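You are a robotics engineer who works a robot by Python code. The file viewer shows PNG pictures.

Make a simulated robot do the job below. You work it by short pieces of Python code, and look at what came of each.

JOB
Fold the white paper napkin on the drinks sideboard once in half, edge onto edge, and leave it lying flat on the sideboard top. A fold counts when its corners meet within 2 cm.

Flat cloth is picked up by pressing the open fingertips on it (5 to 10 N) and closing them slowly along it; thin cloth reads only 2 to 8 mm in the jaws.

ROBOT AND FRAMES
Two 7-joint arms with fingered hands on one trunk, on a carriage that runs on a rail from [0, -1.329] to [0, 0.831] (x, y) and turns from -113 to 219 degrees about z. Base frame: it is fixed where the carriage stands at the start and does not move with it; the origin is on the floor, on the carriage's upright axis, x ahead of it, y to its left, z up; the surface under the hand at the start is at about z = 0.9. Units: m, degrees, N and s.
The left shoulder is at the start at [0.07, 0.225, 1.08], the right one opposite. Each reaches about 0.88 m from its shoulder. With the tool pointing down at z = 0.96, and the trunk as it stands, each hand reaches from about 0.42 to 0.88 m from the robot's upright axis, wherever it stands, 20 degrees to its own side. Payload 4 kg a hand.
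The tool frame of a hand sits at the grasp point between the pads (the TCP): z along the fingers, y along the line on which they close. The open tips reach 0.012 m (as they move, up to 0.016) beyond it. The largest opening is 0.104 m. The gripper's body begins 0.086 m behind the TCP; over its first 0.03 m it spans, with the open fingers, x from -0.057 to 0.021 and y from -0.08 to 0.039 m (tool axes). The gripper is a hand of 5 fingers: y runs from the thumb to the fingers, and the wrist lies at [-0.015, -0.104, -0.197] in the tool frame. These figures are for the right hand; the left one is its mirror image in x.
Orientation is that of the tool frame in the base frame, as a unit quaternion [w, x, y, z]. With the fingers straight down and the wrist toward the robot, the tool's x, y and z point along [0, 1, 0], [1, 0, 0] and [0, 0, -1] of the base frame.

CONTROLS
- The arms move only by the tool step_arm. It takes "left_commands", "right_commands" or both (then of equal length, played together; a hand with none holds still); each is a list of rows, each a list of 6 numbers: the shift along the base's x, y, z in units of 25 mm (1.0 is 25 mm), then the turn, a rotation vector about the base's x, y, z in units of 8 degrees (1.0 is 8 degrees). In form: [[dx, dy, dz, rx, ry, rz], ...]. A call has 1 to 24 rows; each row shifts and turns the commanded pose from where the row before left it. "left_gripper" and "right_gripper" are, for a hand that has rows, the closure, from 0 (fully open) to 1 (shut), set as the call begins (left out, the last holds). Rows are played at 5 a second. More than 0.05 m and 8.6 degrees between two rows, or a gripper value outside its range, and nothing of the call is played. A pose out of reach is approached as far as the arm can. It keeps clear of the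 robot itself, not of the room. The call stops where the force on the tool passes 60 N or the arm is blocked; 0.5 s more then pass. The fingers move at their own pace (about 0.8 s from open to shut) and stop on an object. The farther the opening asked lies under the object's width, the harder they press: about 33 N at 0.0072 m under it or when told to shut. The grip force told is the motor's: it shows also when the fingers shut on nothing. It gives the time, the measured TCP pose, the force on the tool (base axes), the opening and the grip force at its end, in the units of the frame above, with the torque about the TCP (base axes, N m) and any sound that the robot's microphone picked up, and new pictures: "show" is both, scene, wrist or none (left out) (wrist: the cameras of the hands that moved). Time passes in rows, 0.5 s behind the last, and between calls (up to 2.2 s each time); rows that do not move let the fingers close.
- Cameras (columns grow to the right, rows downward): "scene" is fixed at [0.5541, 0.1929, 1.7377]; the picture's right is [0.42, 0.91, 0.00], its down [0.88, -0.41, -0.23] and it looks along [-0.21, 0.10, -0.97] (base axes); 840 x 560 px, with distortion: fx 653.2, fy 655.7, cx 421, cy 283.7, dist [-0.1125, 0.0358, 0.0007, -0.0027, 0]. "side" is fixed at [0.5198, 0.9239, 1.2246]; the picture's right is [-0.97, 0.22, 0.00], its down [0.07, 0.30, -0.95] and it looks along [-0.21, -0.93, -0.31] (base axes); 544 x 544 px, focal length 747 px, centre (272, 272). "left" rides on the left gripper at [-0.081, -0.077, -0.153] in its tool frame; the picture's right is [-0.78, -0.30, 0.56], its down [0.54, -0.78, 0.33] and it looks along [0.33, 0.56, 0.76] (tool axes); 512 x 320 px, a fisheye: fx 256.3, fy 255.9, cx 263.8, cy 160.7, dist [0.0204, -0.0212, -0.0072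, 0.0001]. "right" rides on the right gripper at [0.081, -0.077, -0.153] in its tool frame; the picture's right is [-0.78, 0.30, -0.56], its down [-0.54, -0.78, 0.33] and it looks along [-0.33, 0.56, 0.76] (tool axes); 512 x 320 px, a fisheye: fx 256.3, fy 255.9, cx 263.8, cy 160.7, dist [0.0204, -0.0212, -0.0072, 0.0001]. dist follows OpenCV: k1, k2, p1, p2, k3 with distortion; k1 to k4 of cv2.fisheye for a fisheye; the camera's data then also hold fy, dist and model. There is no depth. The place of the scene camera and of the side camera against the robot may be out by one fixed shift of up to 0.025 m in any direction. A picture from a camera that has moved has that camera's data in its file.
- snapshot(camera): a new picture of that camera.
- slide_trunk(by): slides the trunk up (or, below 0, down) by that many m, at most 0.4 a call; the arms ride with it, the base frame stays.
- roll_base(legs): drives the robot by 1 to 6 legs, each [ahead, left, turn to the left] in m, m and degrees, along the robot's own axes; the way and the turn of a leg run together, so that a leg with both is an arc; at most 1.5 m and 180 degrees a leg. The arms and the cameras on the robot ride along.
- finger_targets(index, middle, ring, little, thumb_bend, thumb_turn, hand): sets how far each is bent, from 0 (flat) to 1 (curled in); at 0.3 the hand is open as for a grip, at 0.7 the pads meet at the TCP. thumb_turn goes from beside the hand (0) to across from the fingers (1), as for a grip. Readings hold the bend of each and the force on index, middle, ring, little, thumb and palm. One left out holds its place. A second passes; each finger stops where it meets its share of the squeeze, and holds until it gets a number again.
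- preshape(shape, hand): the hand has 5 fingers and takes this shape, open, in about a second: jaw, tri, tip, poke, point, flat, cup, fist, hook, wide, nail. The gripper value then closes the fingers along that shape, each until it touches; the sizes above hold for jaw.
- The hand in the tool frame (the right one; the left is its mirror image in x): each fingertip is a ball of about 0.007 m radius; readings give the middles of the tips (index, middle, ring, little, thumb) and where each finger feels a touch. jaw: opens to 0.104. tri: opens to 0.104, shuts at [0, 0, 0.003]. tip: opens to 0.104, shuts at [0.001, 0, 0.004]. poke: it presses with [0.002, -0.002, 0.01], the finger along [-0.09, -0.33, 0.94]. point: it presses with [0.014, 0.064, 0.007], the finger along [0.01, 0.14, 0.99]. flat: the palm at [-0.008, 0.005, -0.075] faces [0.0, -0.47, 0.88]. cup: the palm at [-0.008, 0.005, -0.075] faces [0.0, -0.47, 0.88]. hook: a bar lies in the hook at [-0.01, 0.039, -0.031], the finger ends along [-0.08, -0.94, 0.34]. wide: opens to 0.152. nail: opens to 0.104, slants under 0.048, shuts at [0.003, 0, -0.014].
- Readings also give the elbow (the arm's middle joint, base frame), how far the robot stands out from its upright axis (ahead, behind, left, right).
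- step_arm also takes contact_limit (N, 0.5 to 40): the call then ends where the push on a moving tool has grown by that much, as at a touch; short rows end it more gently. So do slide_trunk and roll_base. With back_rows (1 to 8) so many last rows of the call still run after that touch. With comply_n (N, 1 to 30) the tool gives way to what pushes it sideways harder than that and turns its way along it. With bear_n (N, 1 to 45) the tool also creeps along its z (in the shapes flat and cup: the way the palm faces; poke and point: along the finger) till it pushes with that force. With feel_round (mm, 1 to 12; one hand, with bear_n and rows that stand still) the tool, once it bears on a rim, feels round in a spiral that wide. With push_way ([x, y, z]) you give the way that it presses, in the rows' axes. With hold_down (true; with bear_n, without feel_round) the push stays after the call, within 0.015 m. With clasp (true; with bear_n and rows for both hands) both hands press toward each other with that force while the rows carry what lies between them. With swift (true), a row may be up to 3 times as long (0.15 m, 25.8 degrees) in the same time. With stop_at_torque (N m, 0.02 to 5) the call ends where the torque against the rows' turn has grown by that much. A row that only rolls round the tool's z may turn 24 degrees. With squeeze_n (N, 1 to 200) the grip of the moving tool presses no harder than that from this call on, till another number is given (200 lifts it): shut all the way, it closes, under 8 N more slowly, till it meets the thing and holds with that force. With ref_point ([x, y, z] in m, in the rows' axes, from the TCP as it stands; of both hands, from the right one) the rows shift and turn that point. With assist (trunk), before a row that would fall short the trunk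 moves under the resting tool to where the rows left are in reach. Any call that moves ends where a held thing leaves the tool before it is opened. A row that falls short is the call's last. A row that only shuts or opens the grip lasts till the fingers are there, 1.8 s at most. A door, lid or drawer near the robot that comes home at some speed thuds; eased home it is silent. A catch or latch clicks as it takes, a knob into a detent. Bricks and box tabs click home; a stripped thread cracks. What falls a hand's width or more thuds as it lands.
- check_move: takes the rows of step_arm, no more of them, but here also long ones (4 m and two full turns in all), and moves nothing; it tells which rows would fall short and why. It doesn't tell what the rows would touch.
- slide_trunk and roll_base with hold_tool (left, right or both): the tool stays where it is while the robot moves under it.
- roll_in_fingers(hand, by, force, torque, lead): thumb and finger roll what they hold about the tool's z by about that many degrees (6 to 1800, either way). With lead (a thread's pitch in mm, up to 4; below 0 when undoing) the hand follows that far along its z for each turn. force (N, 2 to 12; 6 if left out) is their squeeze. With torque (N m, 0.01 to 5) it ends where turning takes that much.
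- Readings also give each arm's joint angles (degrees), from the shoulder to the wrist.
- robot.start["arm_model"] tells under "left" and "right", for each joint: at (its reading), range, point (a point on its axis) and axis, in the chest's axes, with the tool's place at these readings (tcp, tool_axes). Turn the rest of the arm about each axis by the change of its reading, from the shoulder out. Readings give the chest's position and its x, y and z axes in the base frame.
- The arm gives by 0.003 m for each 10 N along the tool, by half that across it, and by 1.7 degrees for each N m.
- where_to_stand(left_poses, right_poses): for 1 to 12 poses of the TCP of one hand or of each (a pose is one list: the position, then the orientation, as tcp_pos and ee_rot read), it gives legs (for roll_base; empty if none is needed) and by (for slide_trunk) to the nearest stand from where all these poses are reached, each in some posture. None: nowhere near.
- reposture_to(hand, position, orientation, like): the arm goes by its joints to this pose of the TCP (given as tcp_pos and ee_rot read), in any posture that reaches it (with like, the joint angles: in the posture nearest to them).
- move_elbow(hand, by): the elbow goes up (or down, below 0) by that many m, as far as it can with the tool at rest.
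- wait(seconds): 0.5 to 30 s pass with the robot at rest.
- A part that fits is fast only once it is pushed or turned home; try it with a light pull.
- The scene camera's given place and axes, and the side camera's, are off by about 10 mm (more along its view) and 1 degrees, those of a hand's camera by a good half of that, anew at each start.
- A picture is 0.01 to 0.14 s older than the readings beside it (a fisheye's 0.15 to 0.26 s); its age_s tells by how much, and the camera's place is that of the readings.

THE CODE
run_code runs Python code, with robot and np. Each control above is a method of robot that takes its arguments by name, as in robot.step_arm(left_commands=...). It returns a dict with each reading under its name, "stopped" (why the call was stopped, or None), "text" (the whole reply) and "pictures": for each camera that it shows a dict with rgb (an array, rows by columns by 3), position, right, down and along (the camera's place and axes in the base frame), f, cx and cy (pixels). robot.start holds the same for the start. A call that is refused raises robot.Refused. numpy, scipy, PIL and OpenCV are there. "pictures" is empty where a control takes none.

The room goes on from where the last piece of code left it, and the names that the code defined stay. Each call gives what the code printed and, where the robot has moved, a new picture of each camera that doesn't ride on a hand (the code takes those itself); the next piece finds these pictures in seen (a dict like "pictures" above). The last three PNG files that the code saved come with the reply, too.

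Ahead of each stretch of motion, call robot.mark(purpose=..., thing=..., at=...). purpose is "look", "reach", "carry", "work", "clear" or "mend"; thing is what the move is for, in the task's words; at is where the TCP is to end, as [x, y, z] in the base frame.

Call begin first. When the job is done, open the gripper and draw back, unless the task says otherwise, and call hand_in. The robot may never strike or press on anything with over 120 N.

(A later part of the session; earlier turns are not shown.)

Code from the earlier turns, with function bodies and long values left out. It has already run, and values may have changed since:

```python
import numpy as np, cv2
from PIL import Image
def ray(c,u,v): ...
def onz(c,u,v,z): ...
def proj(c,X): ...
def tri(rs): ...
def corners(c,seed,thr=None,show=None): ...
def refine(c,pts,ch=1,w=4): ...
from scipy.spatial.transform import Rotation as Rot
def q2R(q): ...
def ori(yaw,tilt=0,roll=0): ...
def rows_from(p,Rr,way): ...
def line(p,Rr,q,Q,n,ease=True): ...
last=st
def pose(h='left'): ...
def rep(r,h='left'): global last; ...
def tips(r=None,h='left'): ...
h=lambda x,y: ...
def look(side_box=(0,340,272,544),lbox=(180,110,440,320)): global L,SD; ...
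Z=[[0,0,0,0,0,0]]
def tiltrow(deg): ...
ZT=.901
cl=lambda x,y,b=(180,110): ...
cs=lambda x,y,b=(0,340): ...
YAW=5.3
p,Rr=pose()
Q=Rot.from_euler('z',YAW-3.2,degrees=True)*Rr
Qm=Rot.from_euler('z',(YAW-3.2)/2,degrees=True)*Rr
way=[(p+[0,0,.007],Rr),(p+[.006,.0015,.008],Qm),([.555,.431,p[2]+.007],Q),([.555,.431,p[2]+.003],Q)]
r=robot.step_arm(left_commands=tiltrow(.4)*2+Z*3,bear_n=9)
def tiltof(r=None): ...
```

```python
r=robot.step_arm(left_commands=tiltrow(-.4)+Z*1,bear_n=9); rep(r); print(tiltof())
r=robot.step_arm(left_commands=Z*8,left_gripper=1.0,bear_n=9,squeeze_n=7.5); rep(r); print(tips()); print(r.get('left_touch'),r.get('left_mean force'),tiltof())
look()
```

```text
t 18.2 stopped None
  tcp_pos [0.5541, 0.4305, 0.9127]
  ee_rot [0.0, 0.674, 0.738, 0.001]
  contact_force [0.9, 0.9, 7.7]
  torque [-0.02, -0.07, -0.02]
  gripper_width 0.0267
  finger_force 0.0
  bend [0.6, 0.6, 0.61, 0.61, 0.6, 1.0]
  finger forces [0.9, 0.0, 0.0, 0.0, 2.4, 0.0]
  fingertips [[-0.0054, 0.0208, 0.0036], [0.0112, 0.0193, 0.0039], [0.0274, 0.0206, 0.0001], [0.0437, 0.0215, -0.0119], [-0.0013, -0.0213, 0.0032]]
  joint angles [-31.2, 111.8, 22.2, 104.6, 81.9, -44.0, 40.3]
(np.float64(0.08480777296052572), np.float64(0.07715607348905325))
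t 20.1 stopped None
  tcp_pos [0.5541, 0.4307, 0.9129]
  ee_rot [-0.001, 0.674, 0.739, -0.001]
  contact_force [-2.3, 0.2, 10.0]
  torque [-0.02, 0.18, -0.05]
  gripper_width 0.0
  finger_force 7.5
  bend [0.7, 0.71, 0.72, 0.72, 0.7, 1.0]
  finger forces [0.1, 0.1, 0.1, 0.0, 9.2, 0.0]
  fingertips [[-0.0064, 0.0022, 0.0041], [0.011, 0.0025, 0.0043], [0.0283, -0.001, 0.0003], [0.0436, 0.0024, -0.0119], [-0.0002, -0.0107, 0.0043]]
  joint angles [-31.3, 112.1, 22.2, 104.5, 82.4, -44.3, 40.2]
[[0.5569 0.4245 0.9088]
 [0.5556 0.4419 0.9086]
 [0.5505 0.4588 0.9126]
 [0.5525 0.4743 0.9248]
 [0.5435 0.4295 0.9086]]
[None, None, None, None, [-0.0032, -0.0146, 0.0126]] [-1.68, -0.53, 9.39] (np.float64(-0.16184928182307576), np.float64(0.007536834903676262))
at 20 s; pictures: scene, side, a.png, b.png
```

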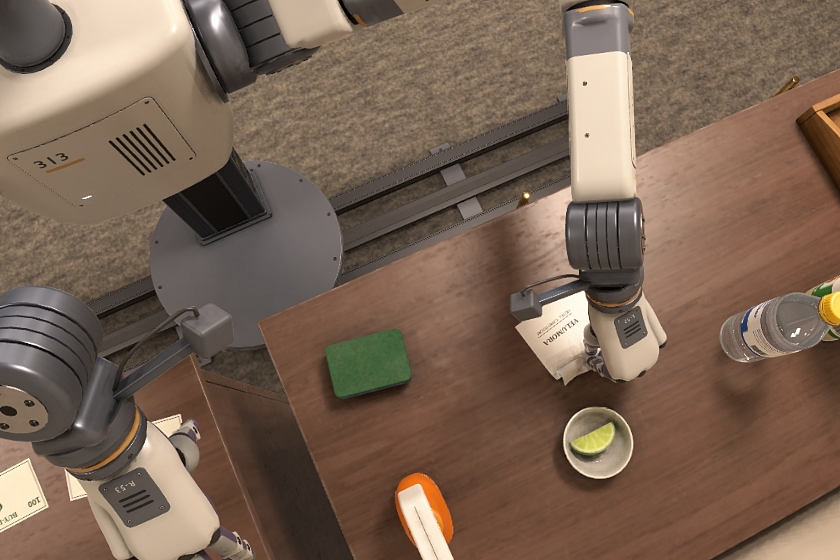

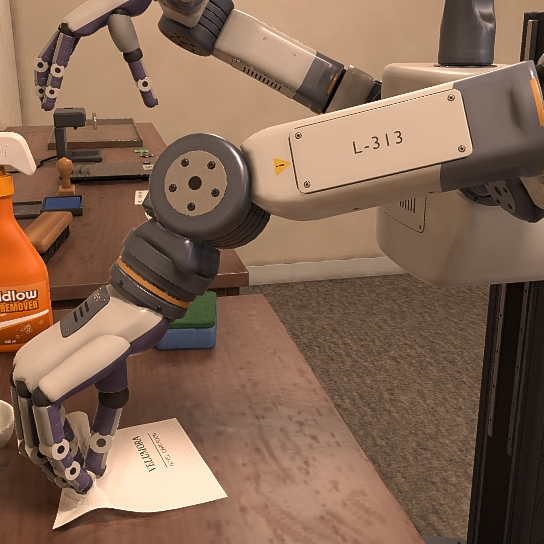

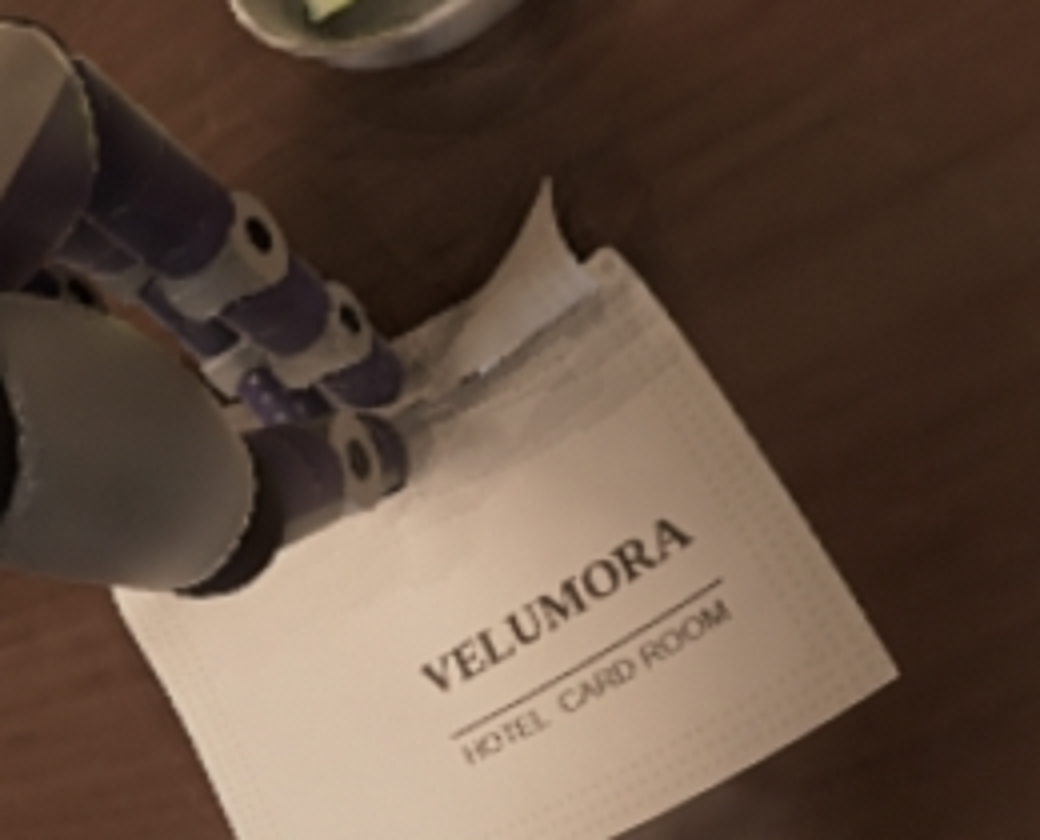

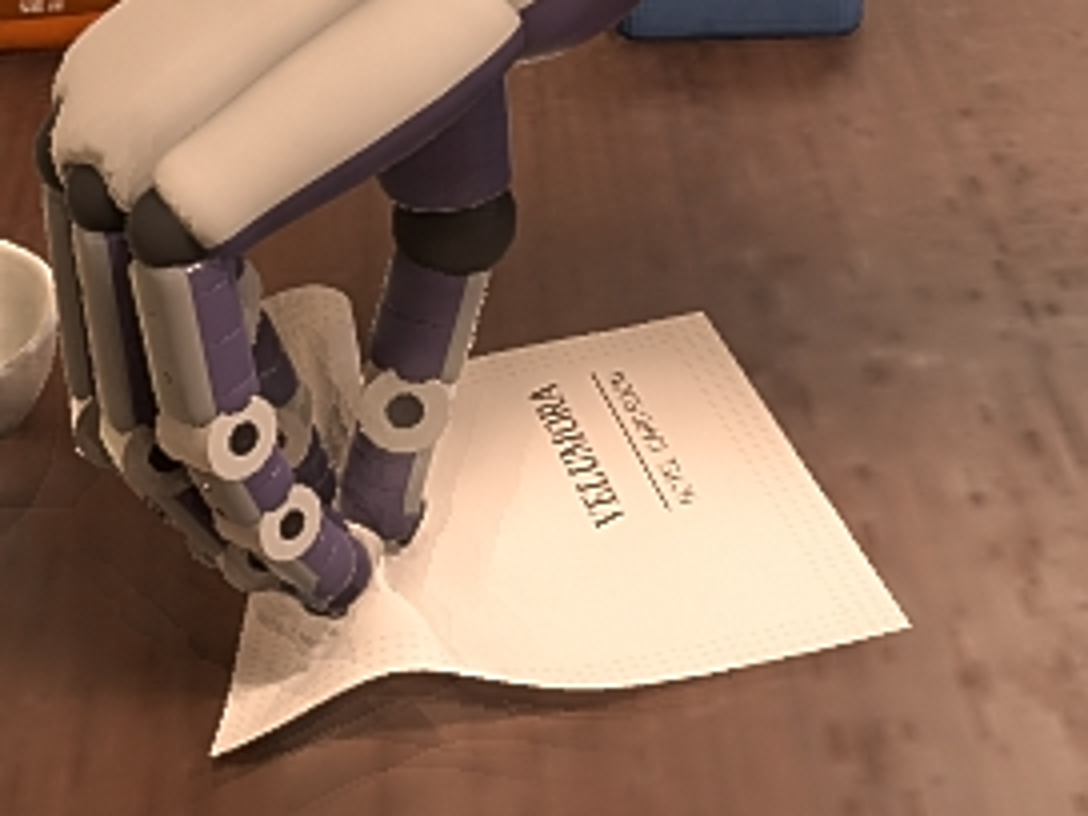

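```python
def avg(cam,n=6):
    cs_=[robot.snapshot(camera=cam)['pictures'][cam] for _ in range(n)]
    c=dict(cs_[-1]); c['rgb']=np.mean([x['rgb'] for x in cs_],0).astype(np.uint8); return c
def zoom(c,box,k,name,gam=1.):
    a=(255*(c['rgb']/255.)**gam).astype(np.uint8)
    Image.fromarray(a).crop(box).resize(((box[2]-box[0])*k,(box[3]-box[1])*k),Image.LANCZOS).save(name)
L=avg('left');SD=avg('side');SC=avg('scene')
zoom(L,(220,140,350,250),8,'a.png',.7); zoom(SD,(40,400,160,535),8,'b.png'); zoom(SC,(500,280,660,410),7,'c.png')
```

```text
at 20 s; pictures: a.png, b.png, c.png
```

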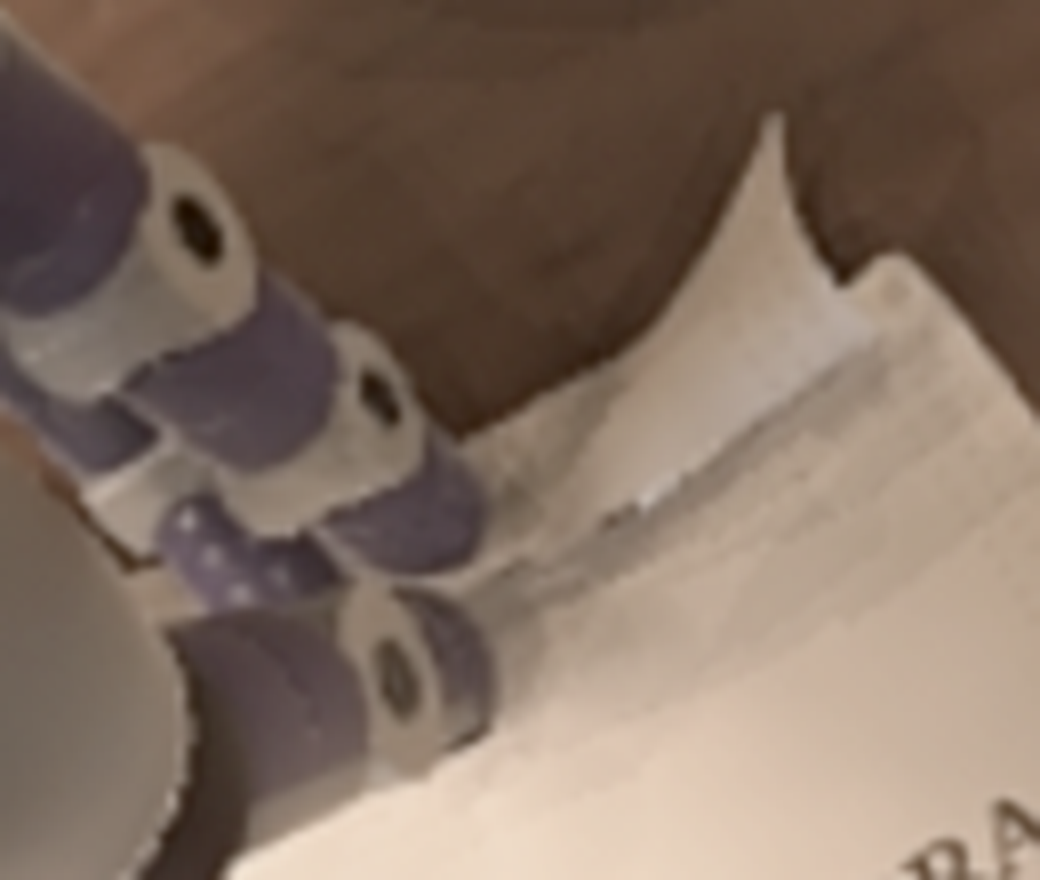

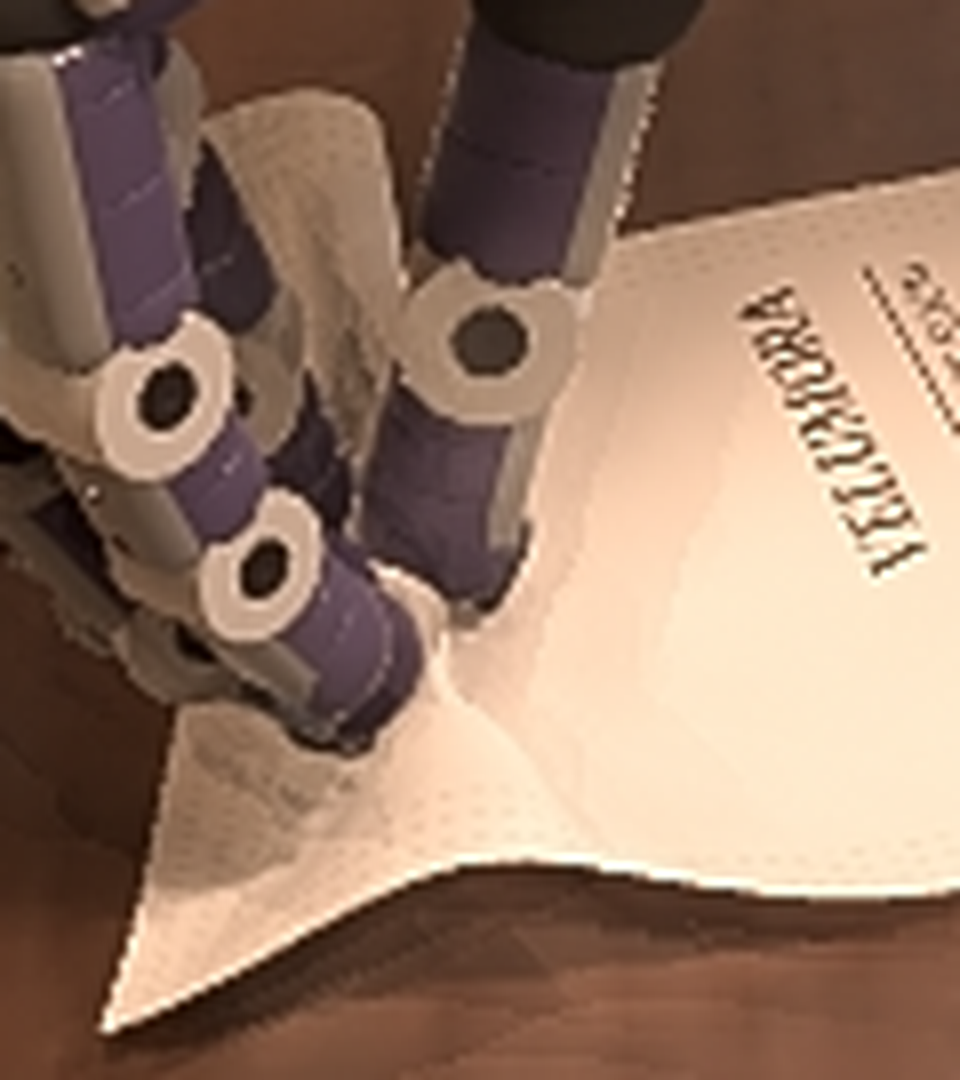

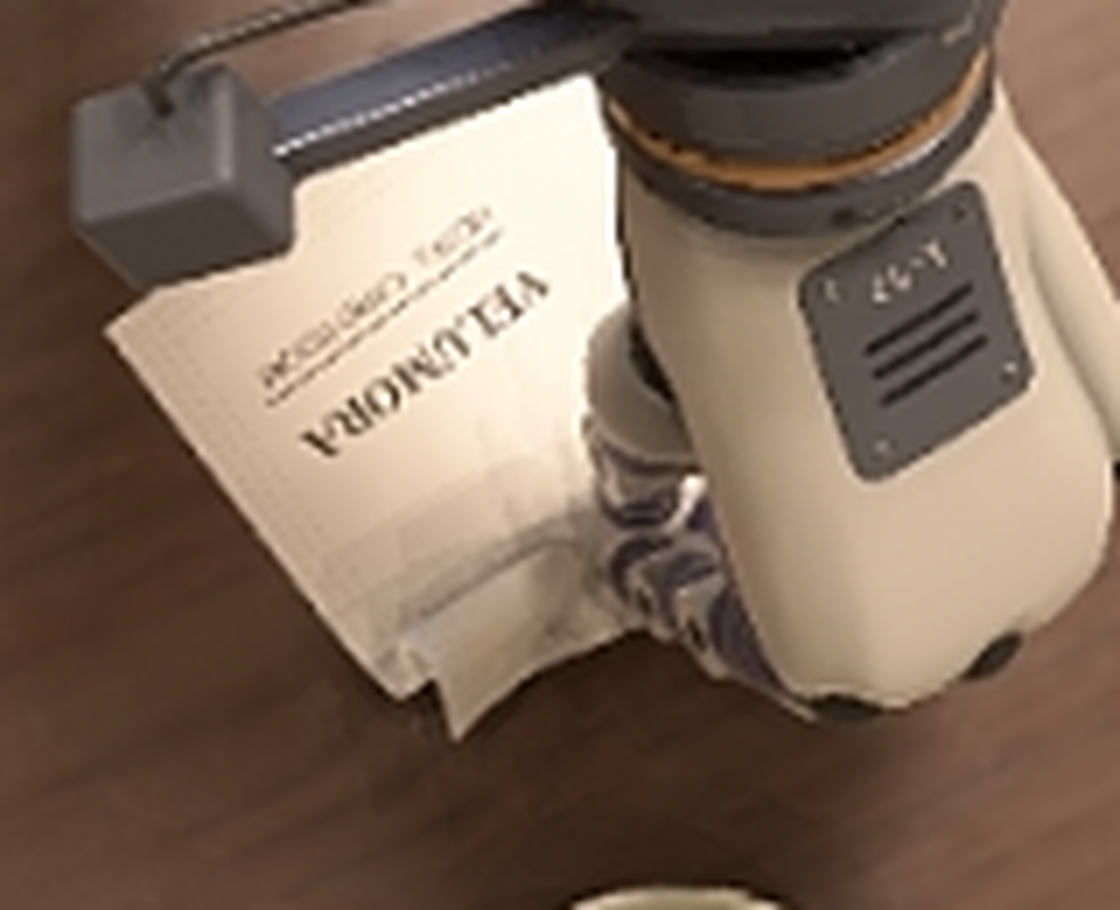

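```python
print([onz(SD,*cs(*a),.91) for a in [(704,311),(911,625)]],onz(L,*cl(900,673),ZT))
robot.mark(purpose="work",thing="fold the white paper napkin: lift its far edge over",at=[.538,.428,.945])
p,Rr=pose()
way=[(p+[0,0,.003],Rr),(p+[0,0,.008],ori(YAW+.5,1)),(p+[-.002,0,.014],ori(YAW+1,4)),(p+[-.005,-.001,.021],ori(YAW+2,8)),(p+[-.010,-.002,.027],ori(YAW+3,12)),(p+[-.016,-.003,.032],ori(YAW+4,16))]
r=robot.step_arm(left_commands=rows_from(p,Rr,way),left_gripper=1.0,squeeze_n=15); rep(r); print(tips())
look(lbox=(180,90,440,320))
```

```text
[array([0.4732, 0.3523, 0.91  ]), array([0.4491, 0.4734, 0.91  ])] [0.4743 0.3553 0.901 ]
t 21.9 stopped None
  tcp_pos [0.539, 0.4282, 0.9393]
  ee_rot [0.089, 0.641, 0.756, 0.104]
  contact_force [-0.5, -2.6, 1.8]
  torque [-0.03, -0.03, -0.03]
  gripper_width 0.0
  finger_force 15.0
  bend [0.68, 0.71, 0.72, 0.72, 0.7, 1.0]
  finger forces [0.0, 0.0, 0.0, 0.0, 0.1, 0.0]
  fingertips [[-0.0031, 0.004, 0.0042], [0.011, 0.0008, 0.0038], [0.0283, -0.001, 0.0003], [0.0436, 0.0024, -0.0119], [0.0032, -0.0068, 0.0029]]
  joint angles [-17.2, 94.3, 18.4, 119.3, 53.4, -51.6, 55.0]
[[0.5444 0.426  0.9363]
 [0.539  0.4393 0.9358]
 [0.5335 0.456  0.9387]
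 [0.531  0.4711 0.9514]
 [0.5328 0.4304 0.9347]]
at 22 s; pictures: scene, side, a.png, b.png
```

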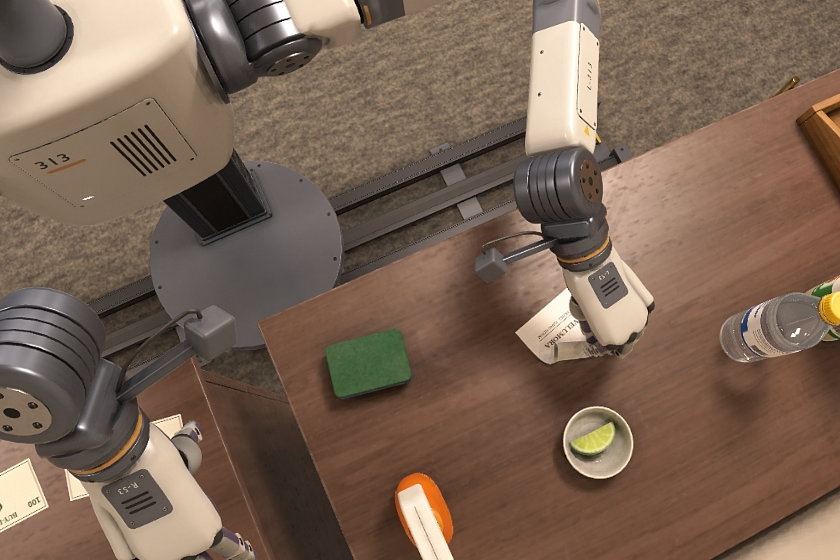

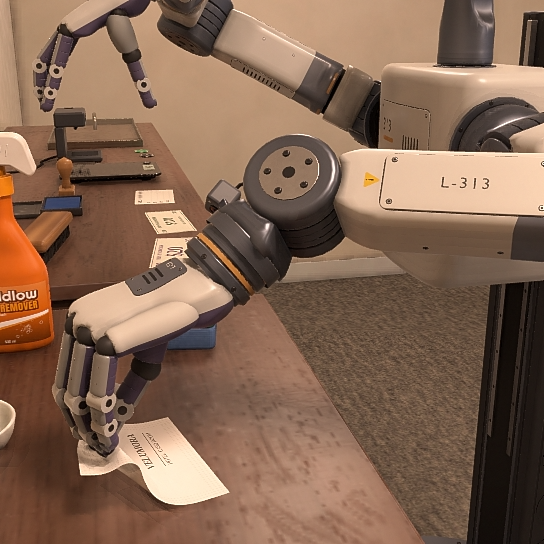

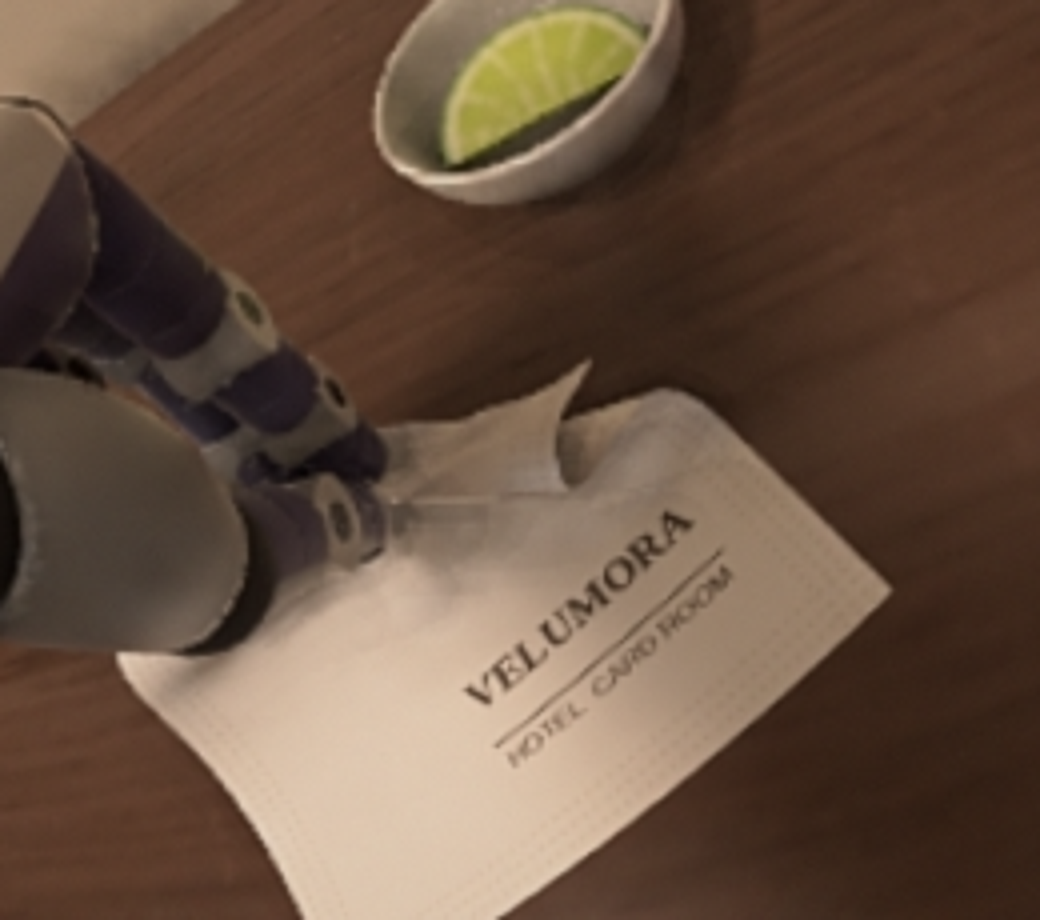

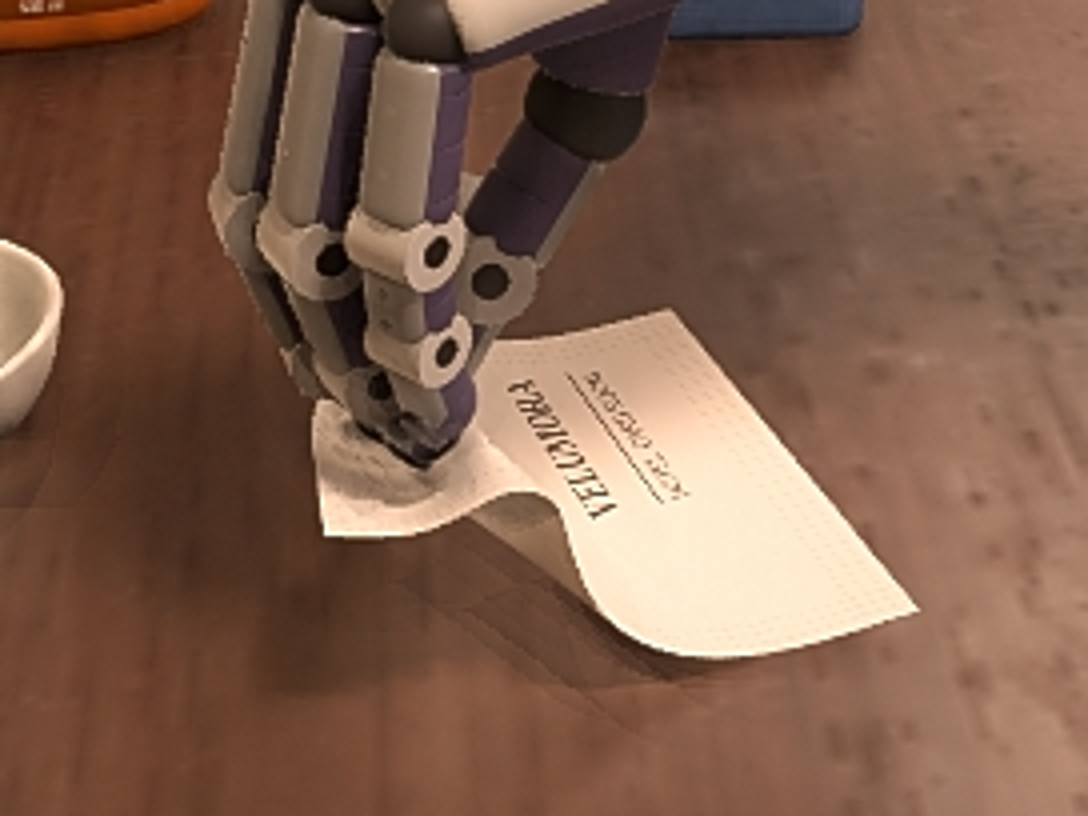

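```python
OFF={'side':np.array([0.001,0.002,-.009]),'scene':np.array([-.002,-.010,-.009]),'left':np.zeros(3)}
def avg(cam,n=3):
    cs_=[robot.snapshot(camera=cam)['pictures'][cam] for _ in range(n)]
    c=dict(cs_[-1]); c['rgb']=np.mean([x['rgb'] for x in cs_],0).astype(np.uint8); c['position']=np.array(c['position'])+OFF.get(cam,0); return c
BX={}
def look(lbox=(190,120,450,320),sbox=(40,390,280,544),cbox=(480,260,660,410)):
    global L,SD,SC
    L=avg('left');SD=avg('side');SC=avg('scene')
    BX.update(L=(lbox,4),SD=(sbox,5),SC=(cbox,6))
    zoom(L,lbox,4,'a.png',.8); zoom(SD,sbox,5,'b.png'); zoom(SC,cbox,6,'c.png')
def zr(n,x,y):
    b,k=BX[n]; return ray(globals()[n],b[0]+(x+.5)/k-.5,b[1]+(y+.5)/k-.5)
def zp(n,x,y,z=ZT):
    o,d=zr(n,x,y); return o+d*(z-o[2])/d[2]
look()
print([onz(SD,*cs(*a),ZT) for a in [(670,309),(921,610)]],onz(L,*cl(892,593,(180,90)),ZT))
```

```text
[array([0.4812, 0.3518, 0.901 ]), array([0.4476, 0.4713, 0.901 ])] [0.4968 0.3449 0.901 ]
at 27 s; pictures: a.png, b.png, c.png
```

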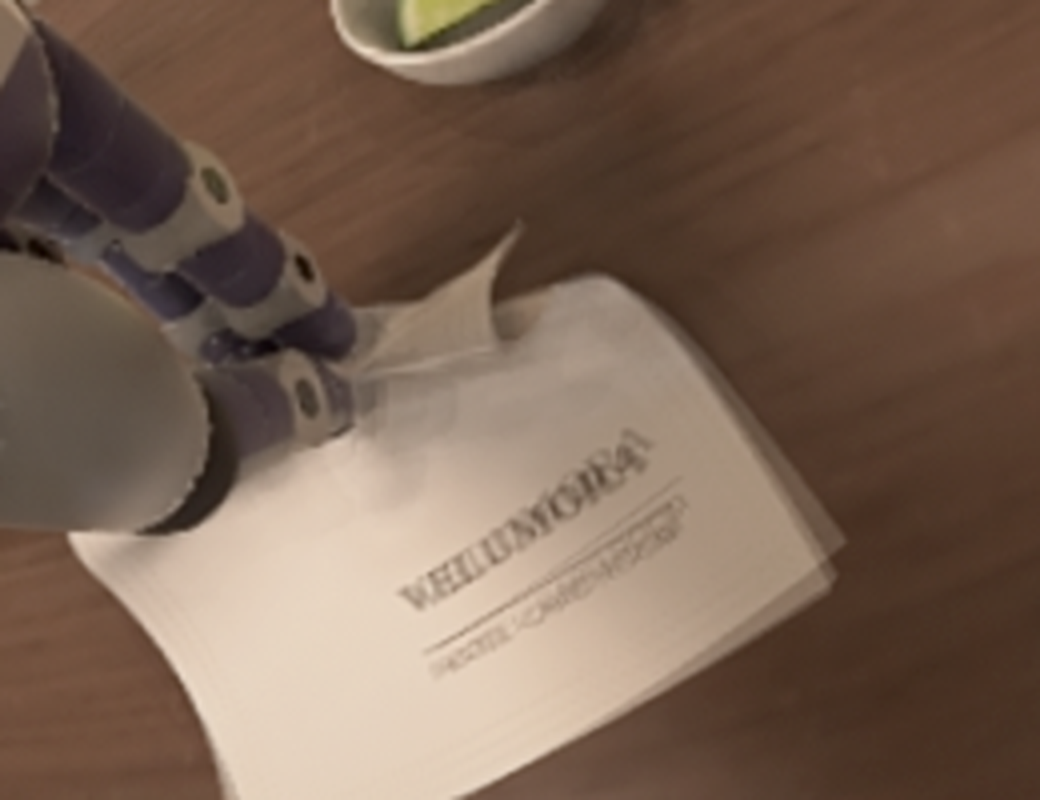

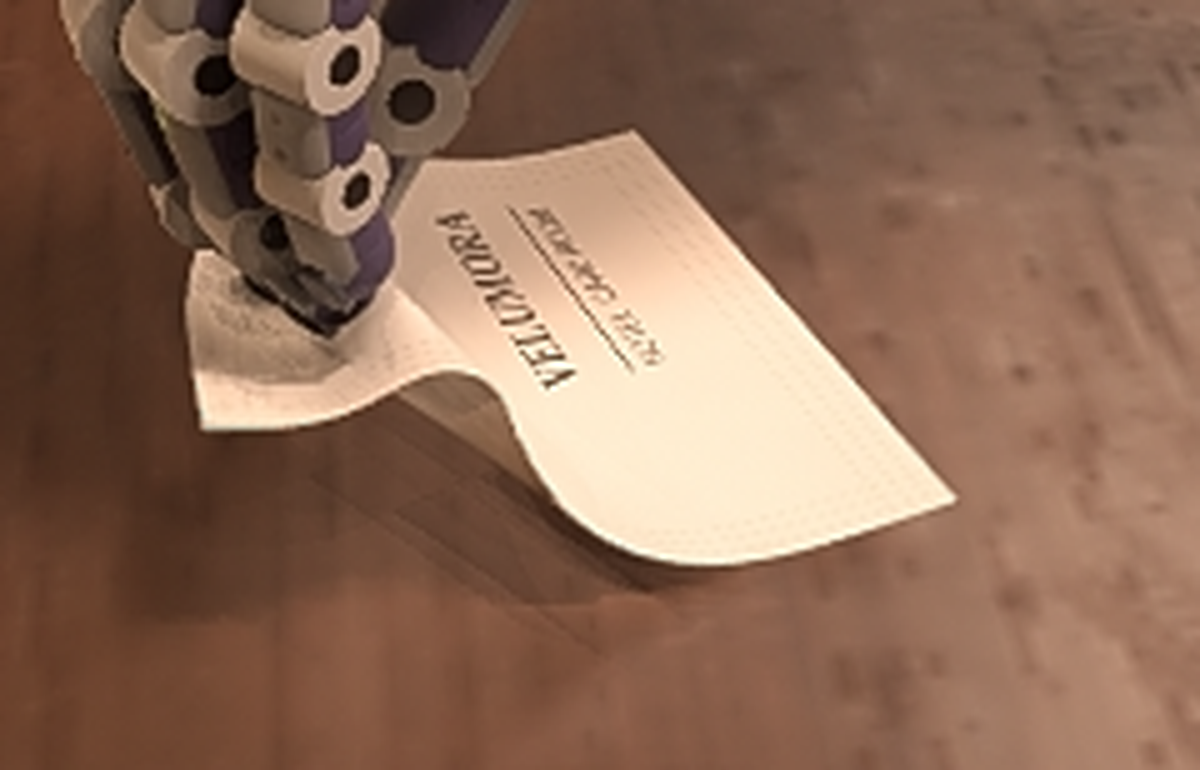

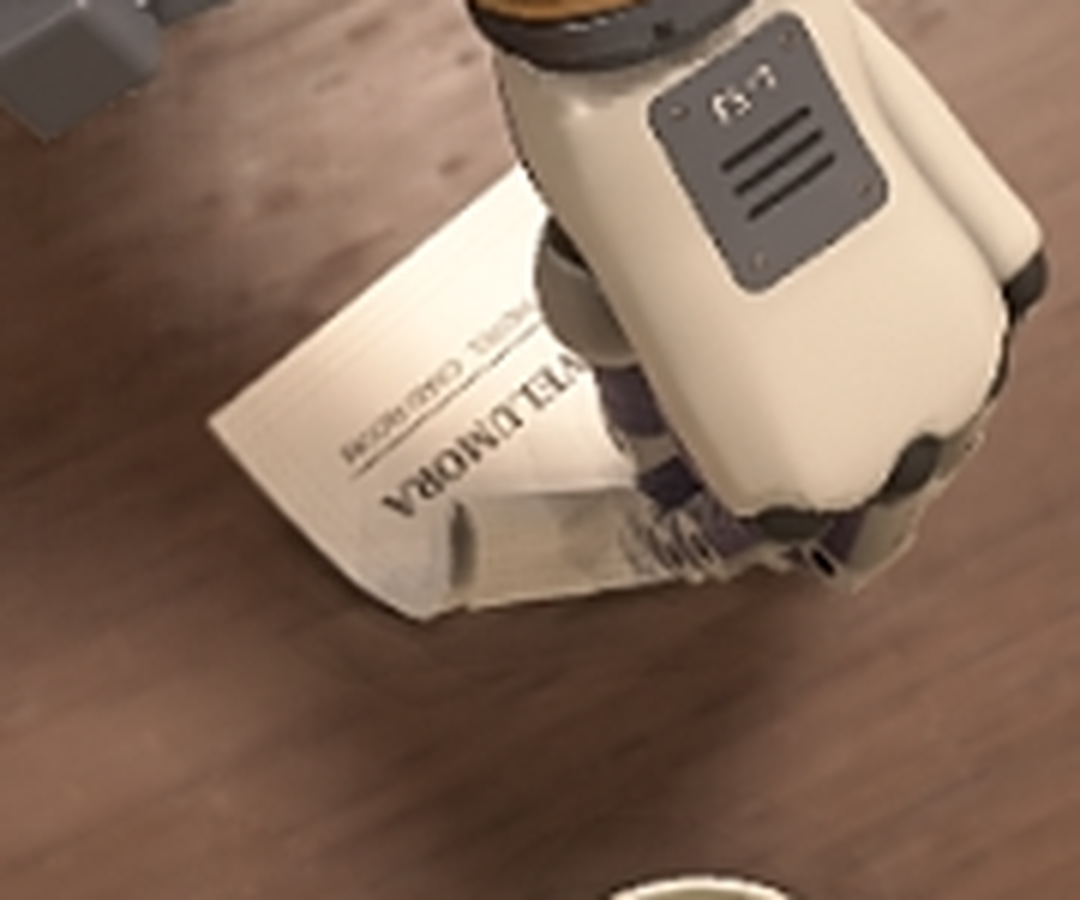

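```python
r=robot.snapshot(camera='left'); print(r['text'][:900])
look()
```

```text
taken
at 32 s; pictures: a.png, b.png, c.png
```

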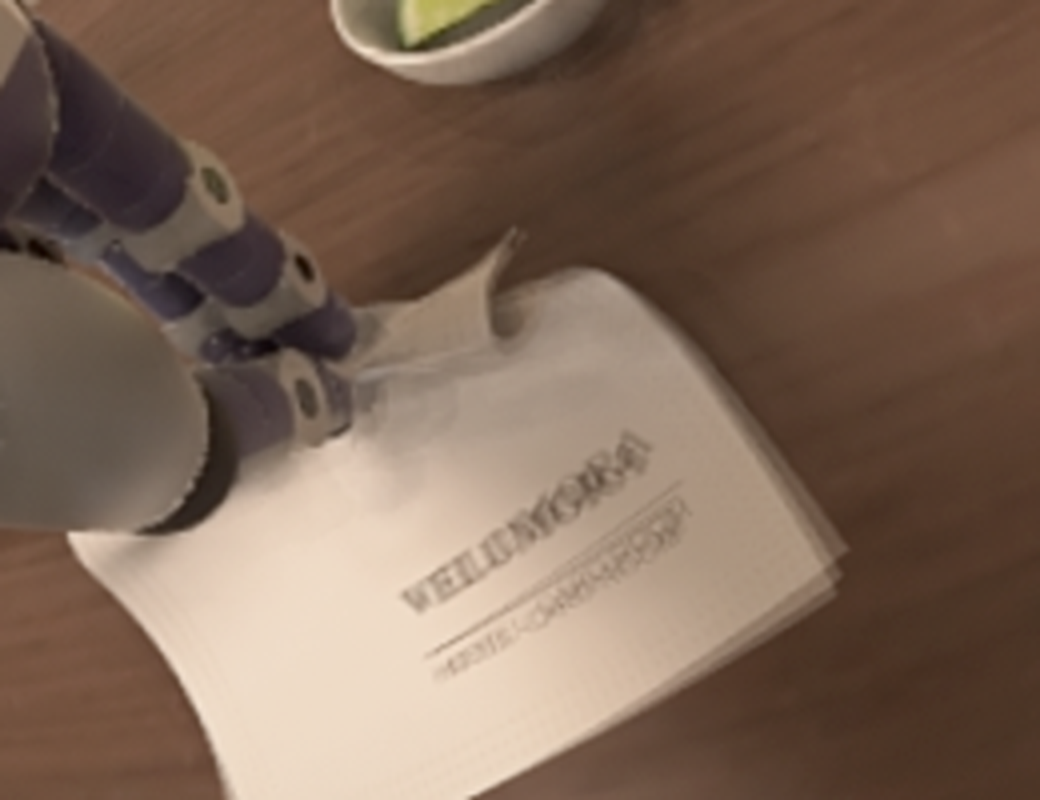

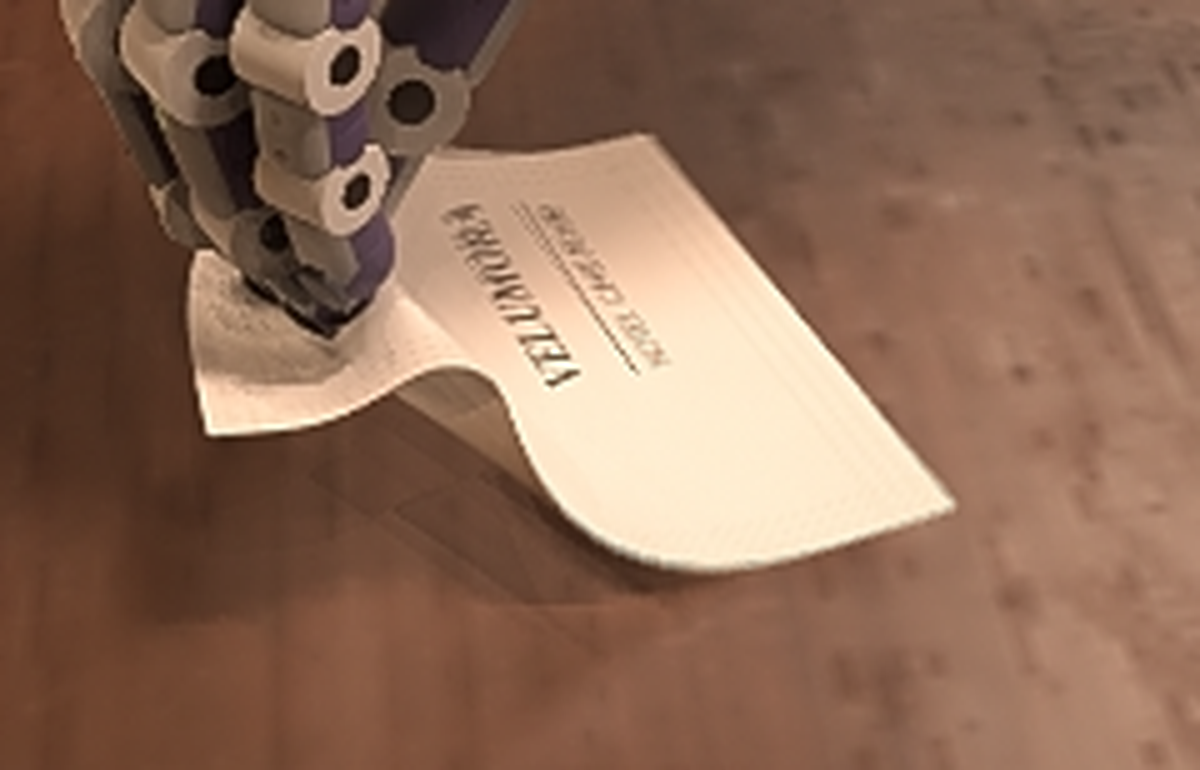

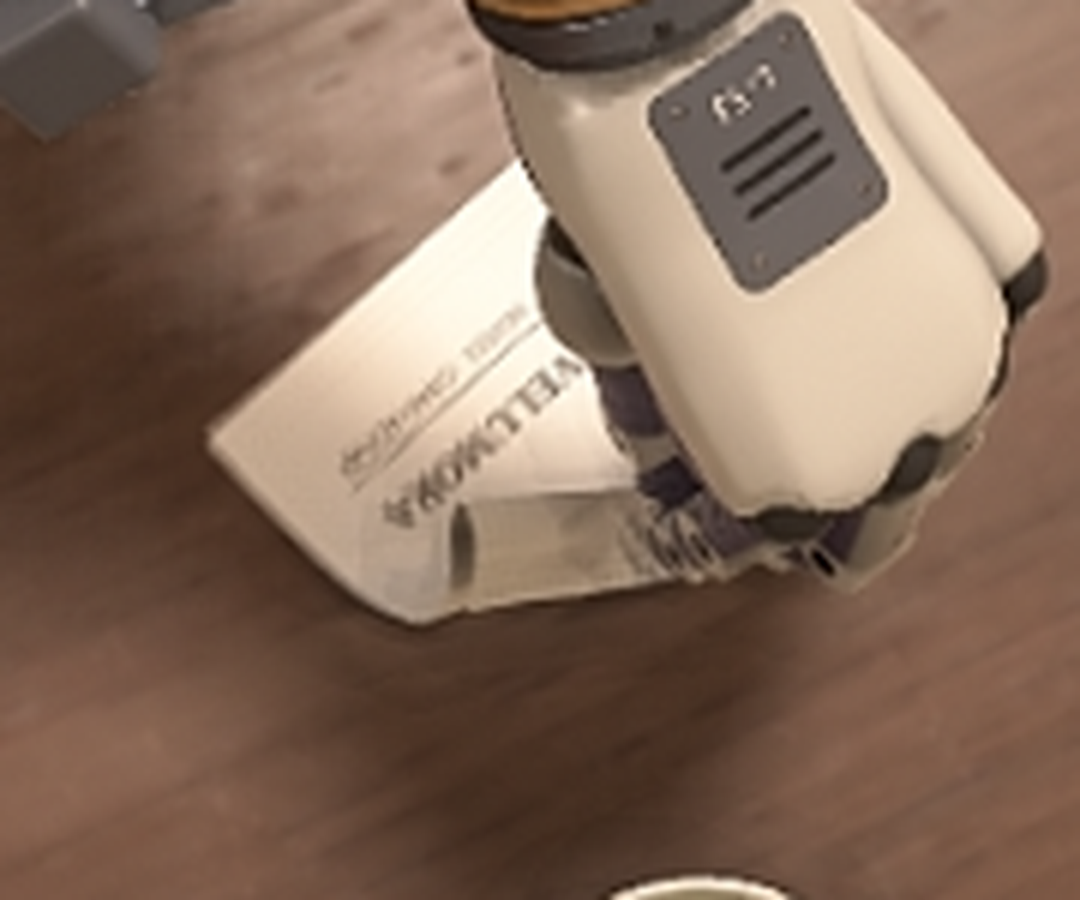

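```python
def U(y): return np.array([np.cos(np.radians(y)),np.sin(np.radians(y)),0]),np.array([-np.sin(np.radians(y)),np.cos(np.radians(y)),0])
u,v=U(15)
p,Rr=pose()
def tl(deg,Rb,v): return Rot.from_rotvec(-v*np.radians(deg))*Rb
tgt=p-u*.034+[0,0,.002]
robot.mark(purpose="work",thing="fold the white paper napkin: carry its far edge over",at=[float(x) for x in tgt])
way=[]
for t in np.arange(1,9)/8:
    way.append((p-u*.034*t+[0,0,.002*t+.006*np.sin(np.pi*t)],tl(24*t,Rr,v)))
rows=rows_from(p,Rr,way)
print(robot.check_move(left_commands=rows)['text'])
r=robot.step_arm(left_commands=rows,squeeze_n=6); rep(r); print(tips())
def look(lbox=(190,100,450,320),sbox=(40,380,300,544),cbox=(470,250,660,410),n=1):
    global L,SD,SC
    SD=avg('side',n);SC=avg('scene',n);L=avg('left',n)
    BX.update(L=(lbox,4),SD=(sbox,5),SC=(cbox,6))
    zoom(L,lbox,4,'a.png',.8); zoom(SD,sbox,5,'b.png'); zoom(SC,cbox,6,'c.png')
look()
```

```text
every row is in reach
left fingertips at the last pose, as now bent (base frame): [[0.512, 0.416, 0.94], [0.507, 0.431, 0.939], [0.499, 0.447, 0.942], [0.492, 0.461, 0.953], [0.501, 0.421, 0.934]]
t 34.0 stopped None
  tcp_pos [0.5031, 0.4196, 0.9418]
  ee_rot [0.203, 0.61, 0.716, 0.273]
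  contact_force [0.5, -0.3, 0.2]
  torque [0.01, 0.01, 0.0]
  gripper_width 0.0
  finger_force 6.0
  bend [0.7, 0.71, 0.72, 0.72, 0.7, 1.0]
  finger forces [0.0, 0.0, 0.0, 0.0, 0.0, 0.0]
  fingertips [[-0.0059, 0.003, 0.0033], [0.0098, 0.0, 0.0036], [0.0283, -0.001, 0.0003], [0.0436, 0.0024, -0.0119], [0.0006, -0.0075, 0.0043]]
  joint angles [-22.2, 59.7, 27.0, 134.9, 18.5, -51.0, 46.9]
[[0.5085 0.4146 0.9409]
 [0.5036 0.4298 0.9394]
 [0.4976 0.4474 0.9421]
 [0.4899 0.461  0.9543]
 [0.5    0.42   0.9337]]
at 34 s; pictures: scene, side, a.png, b.png, c.png
```

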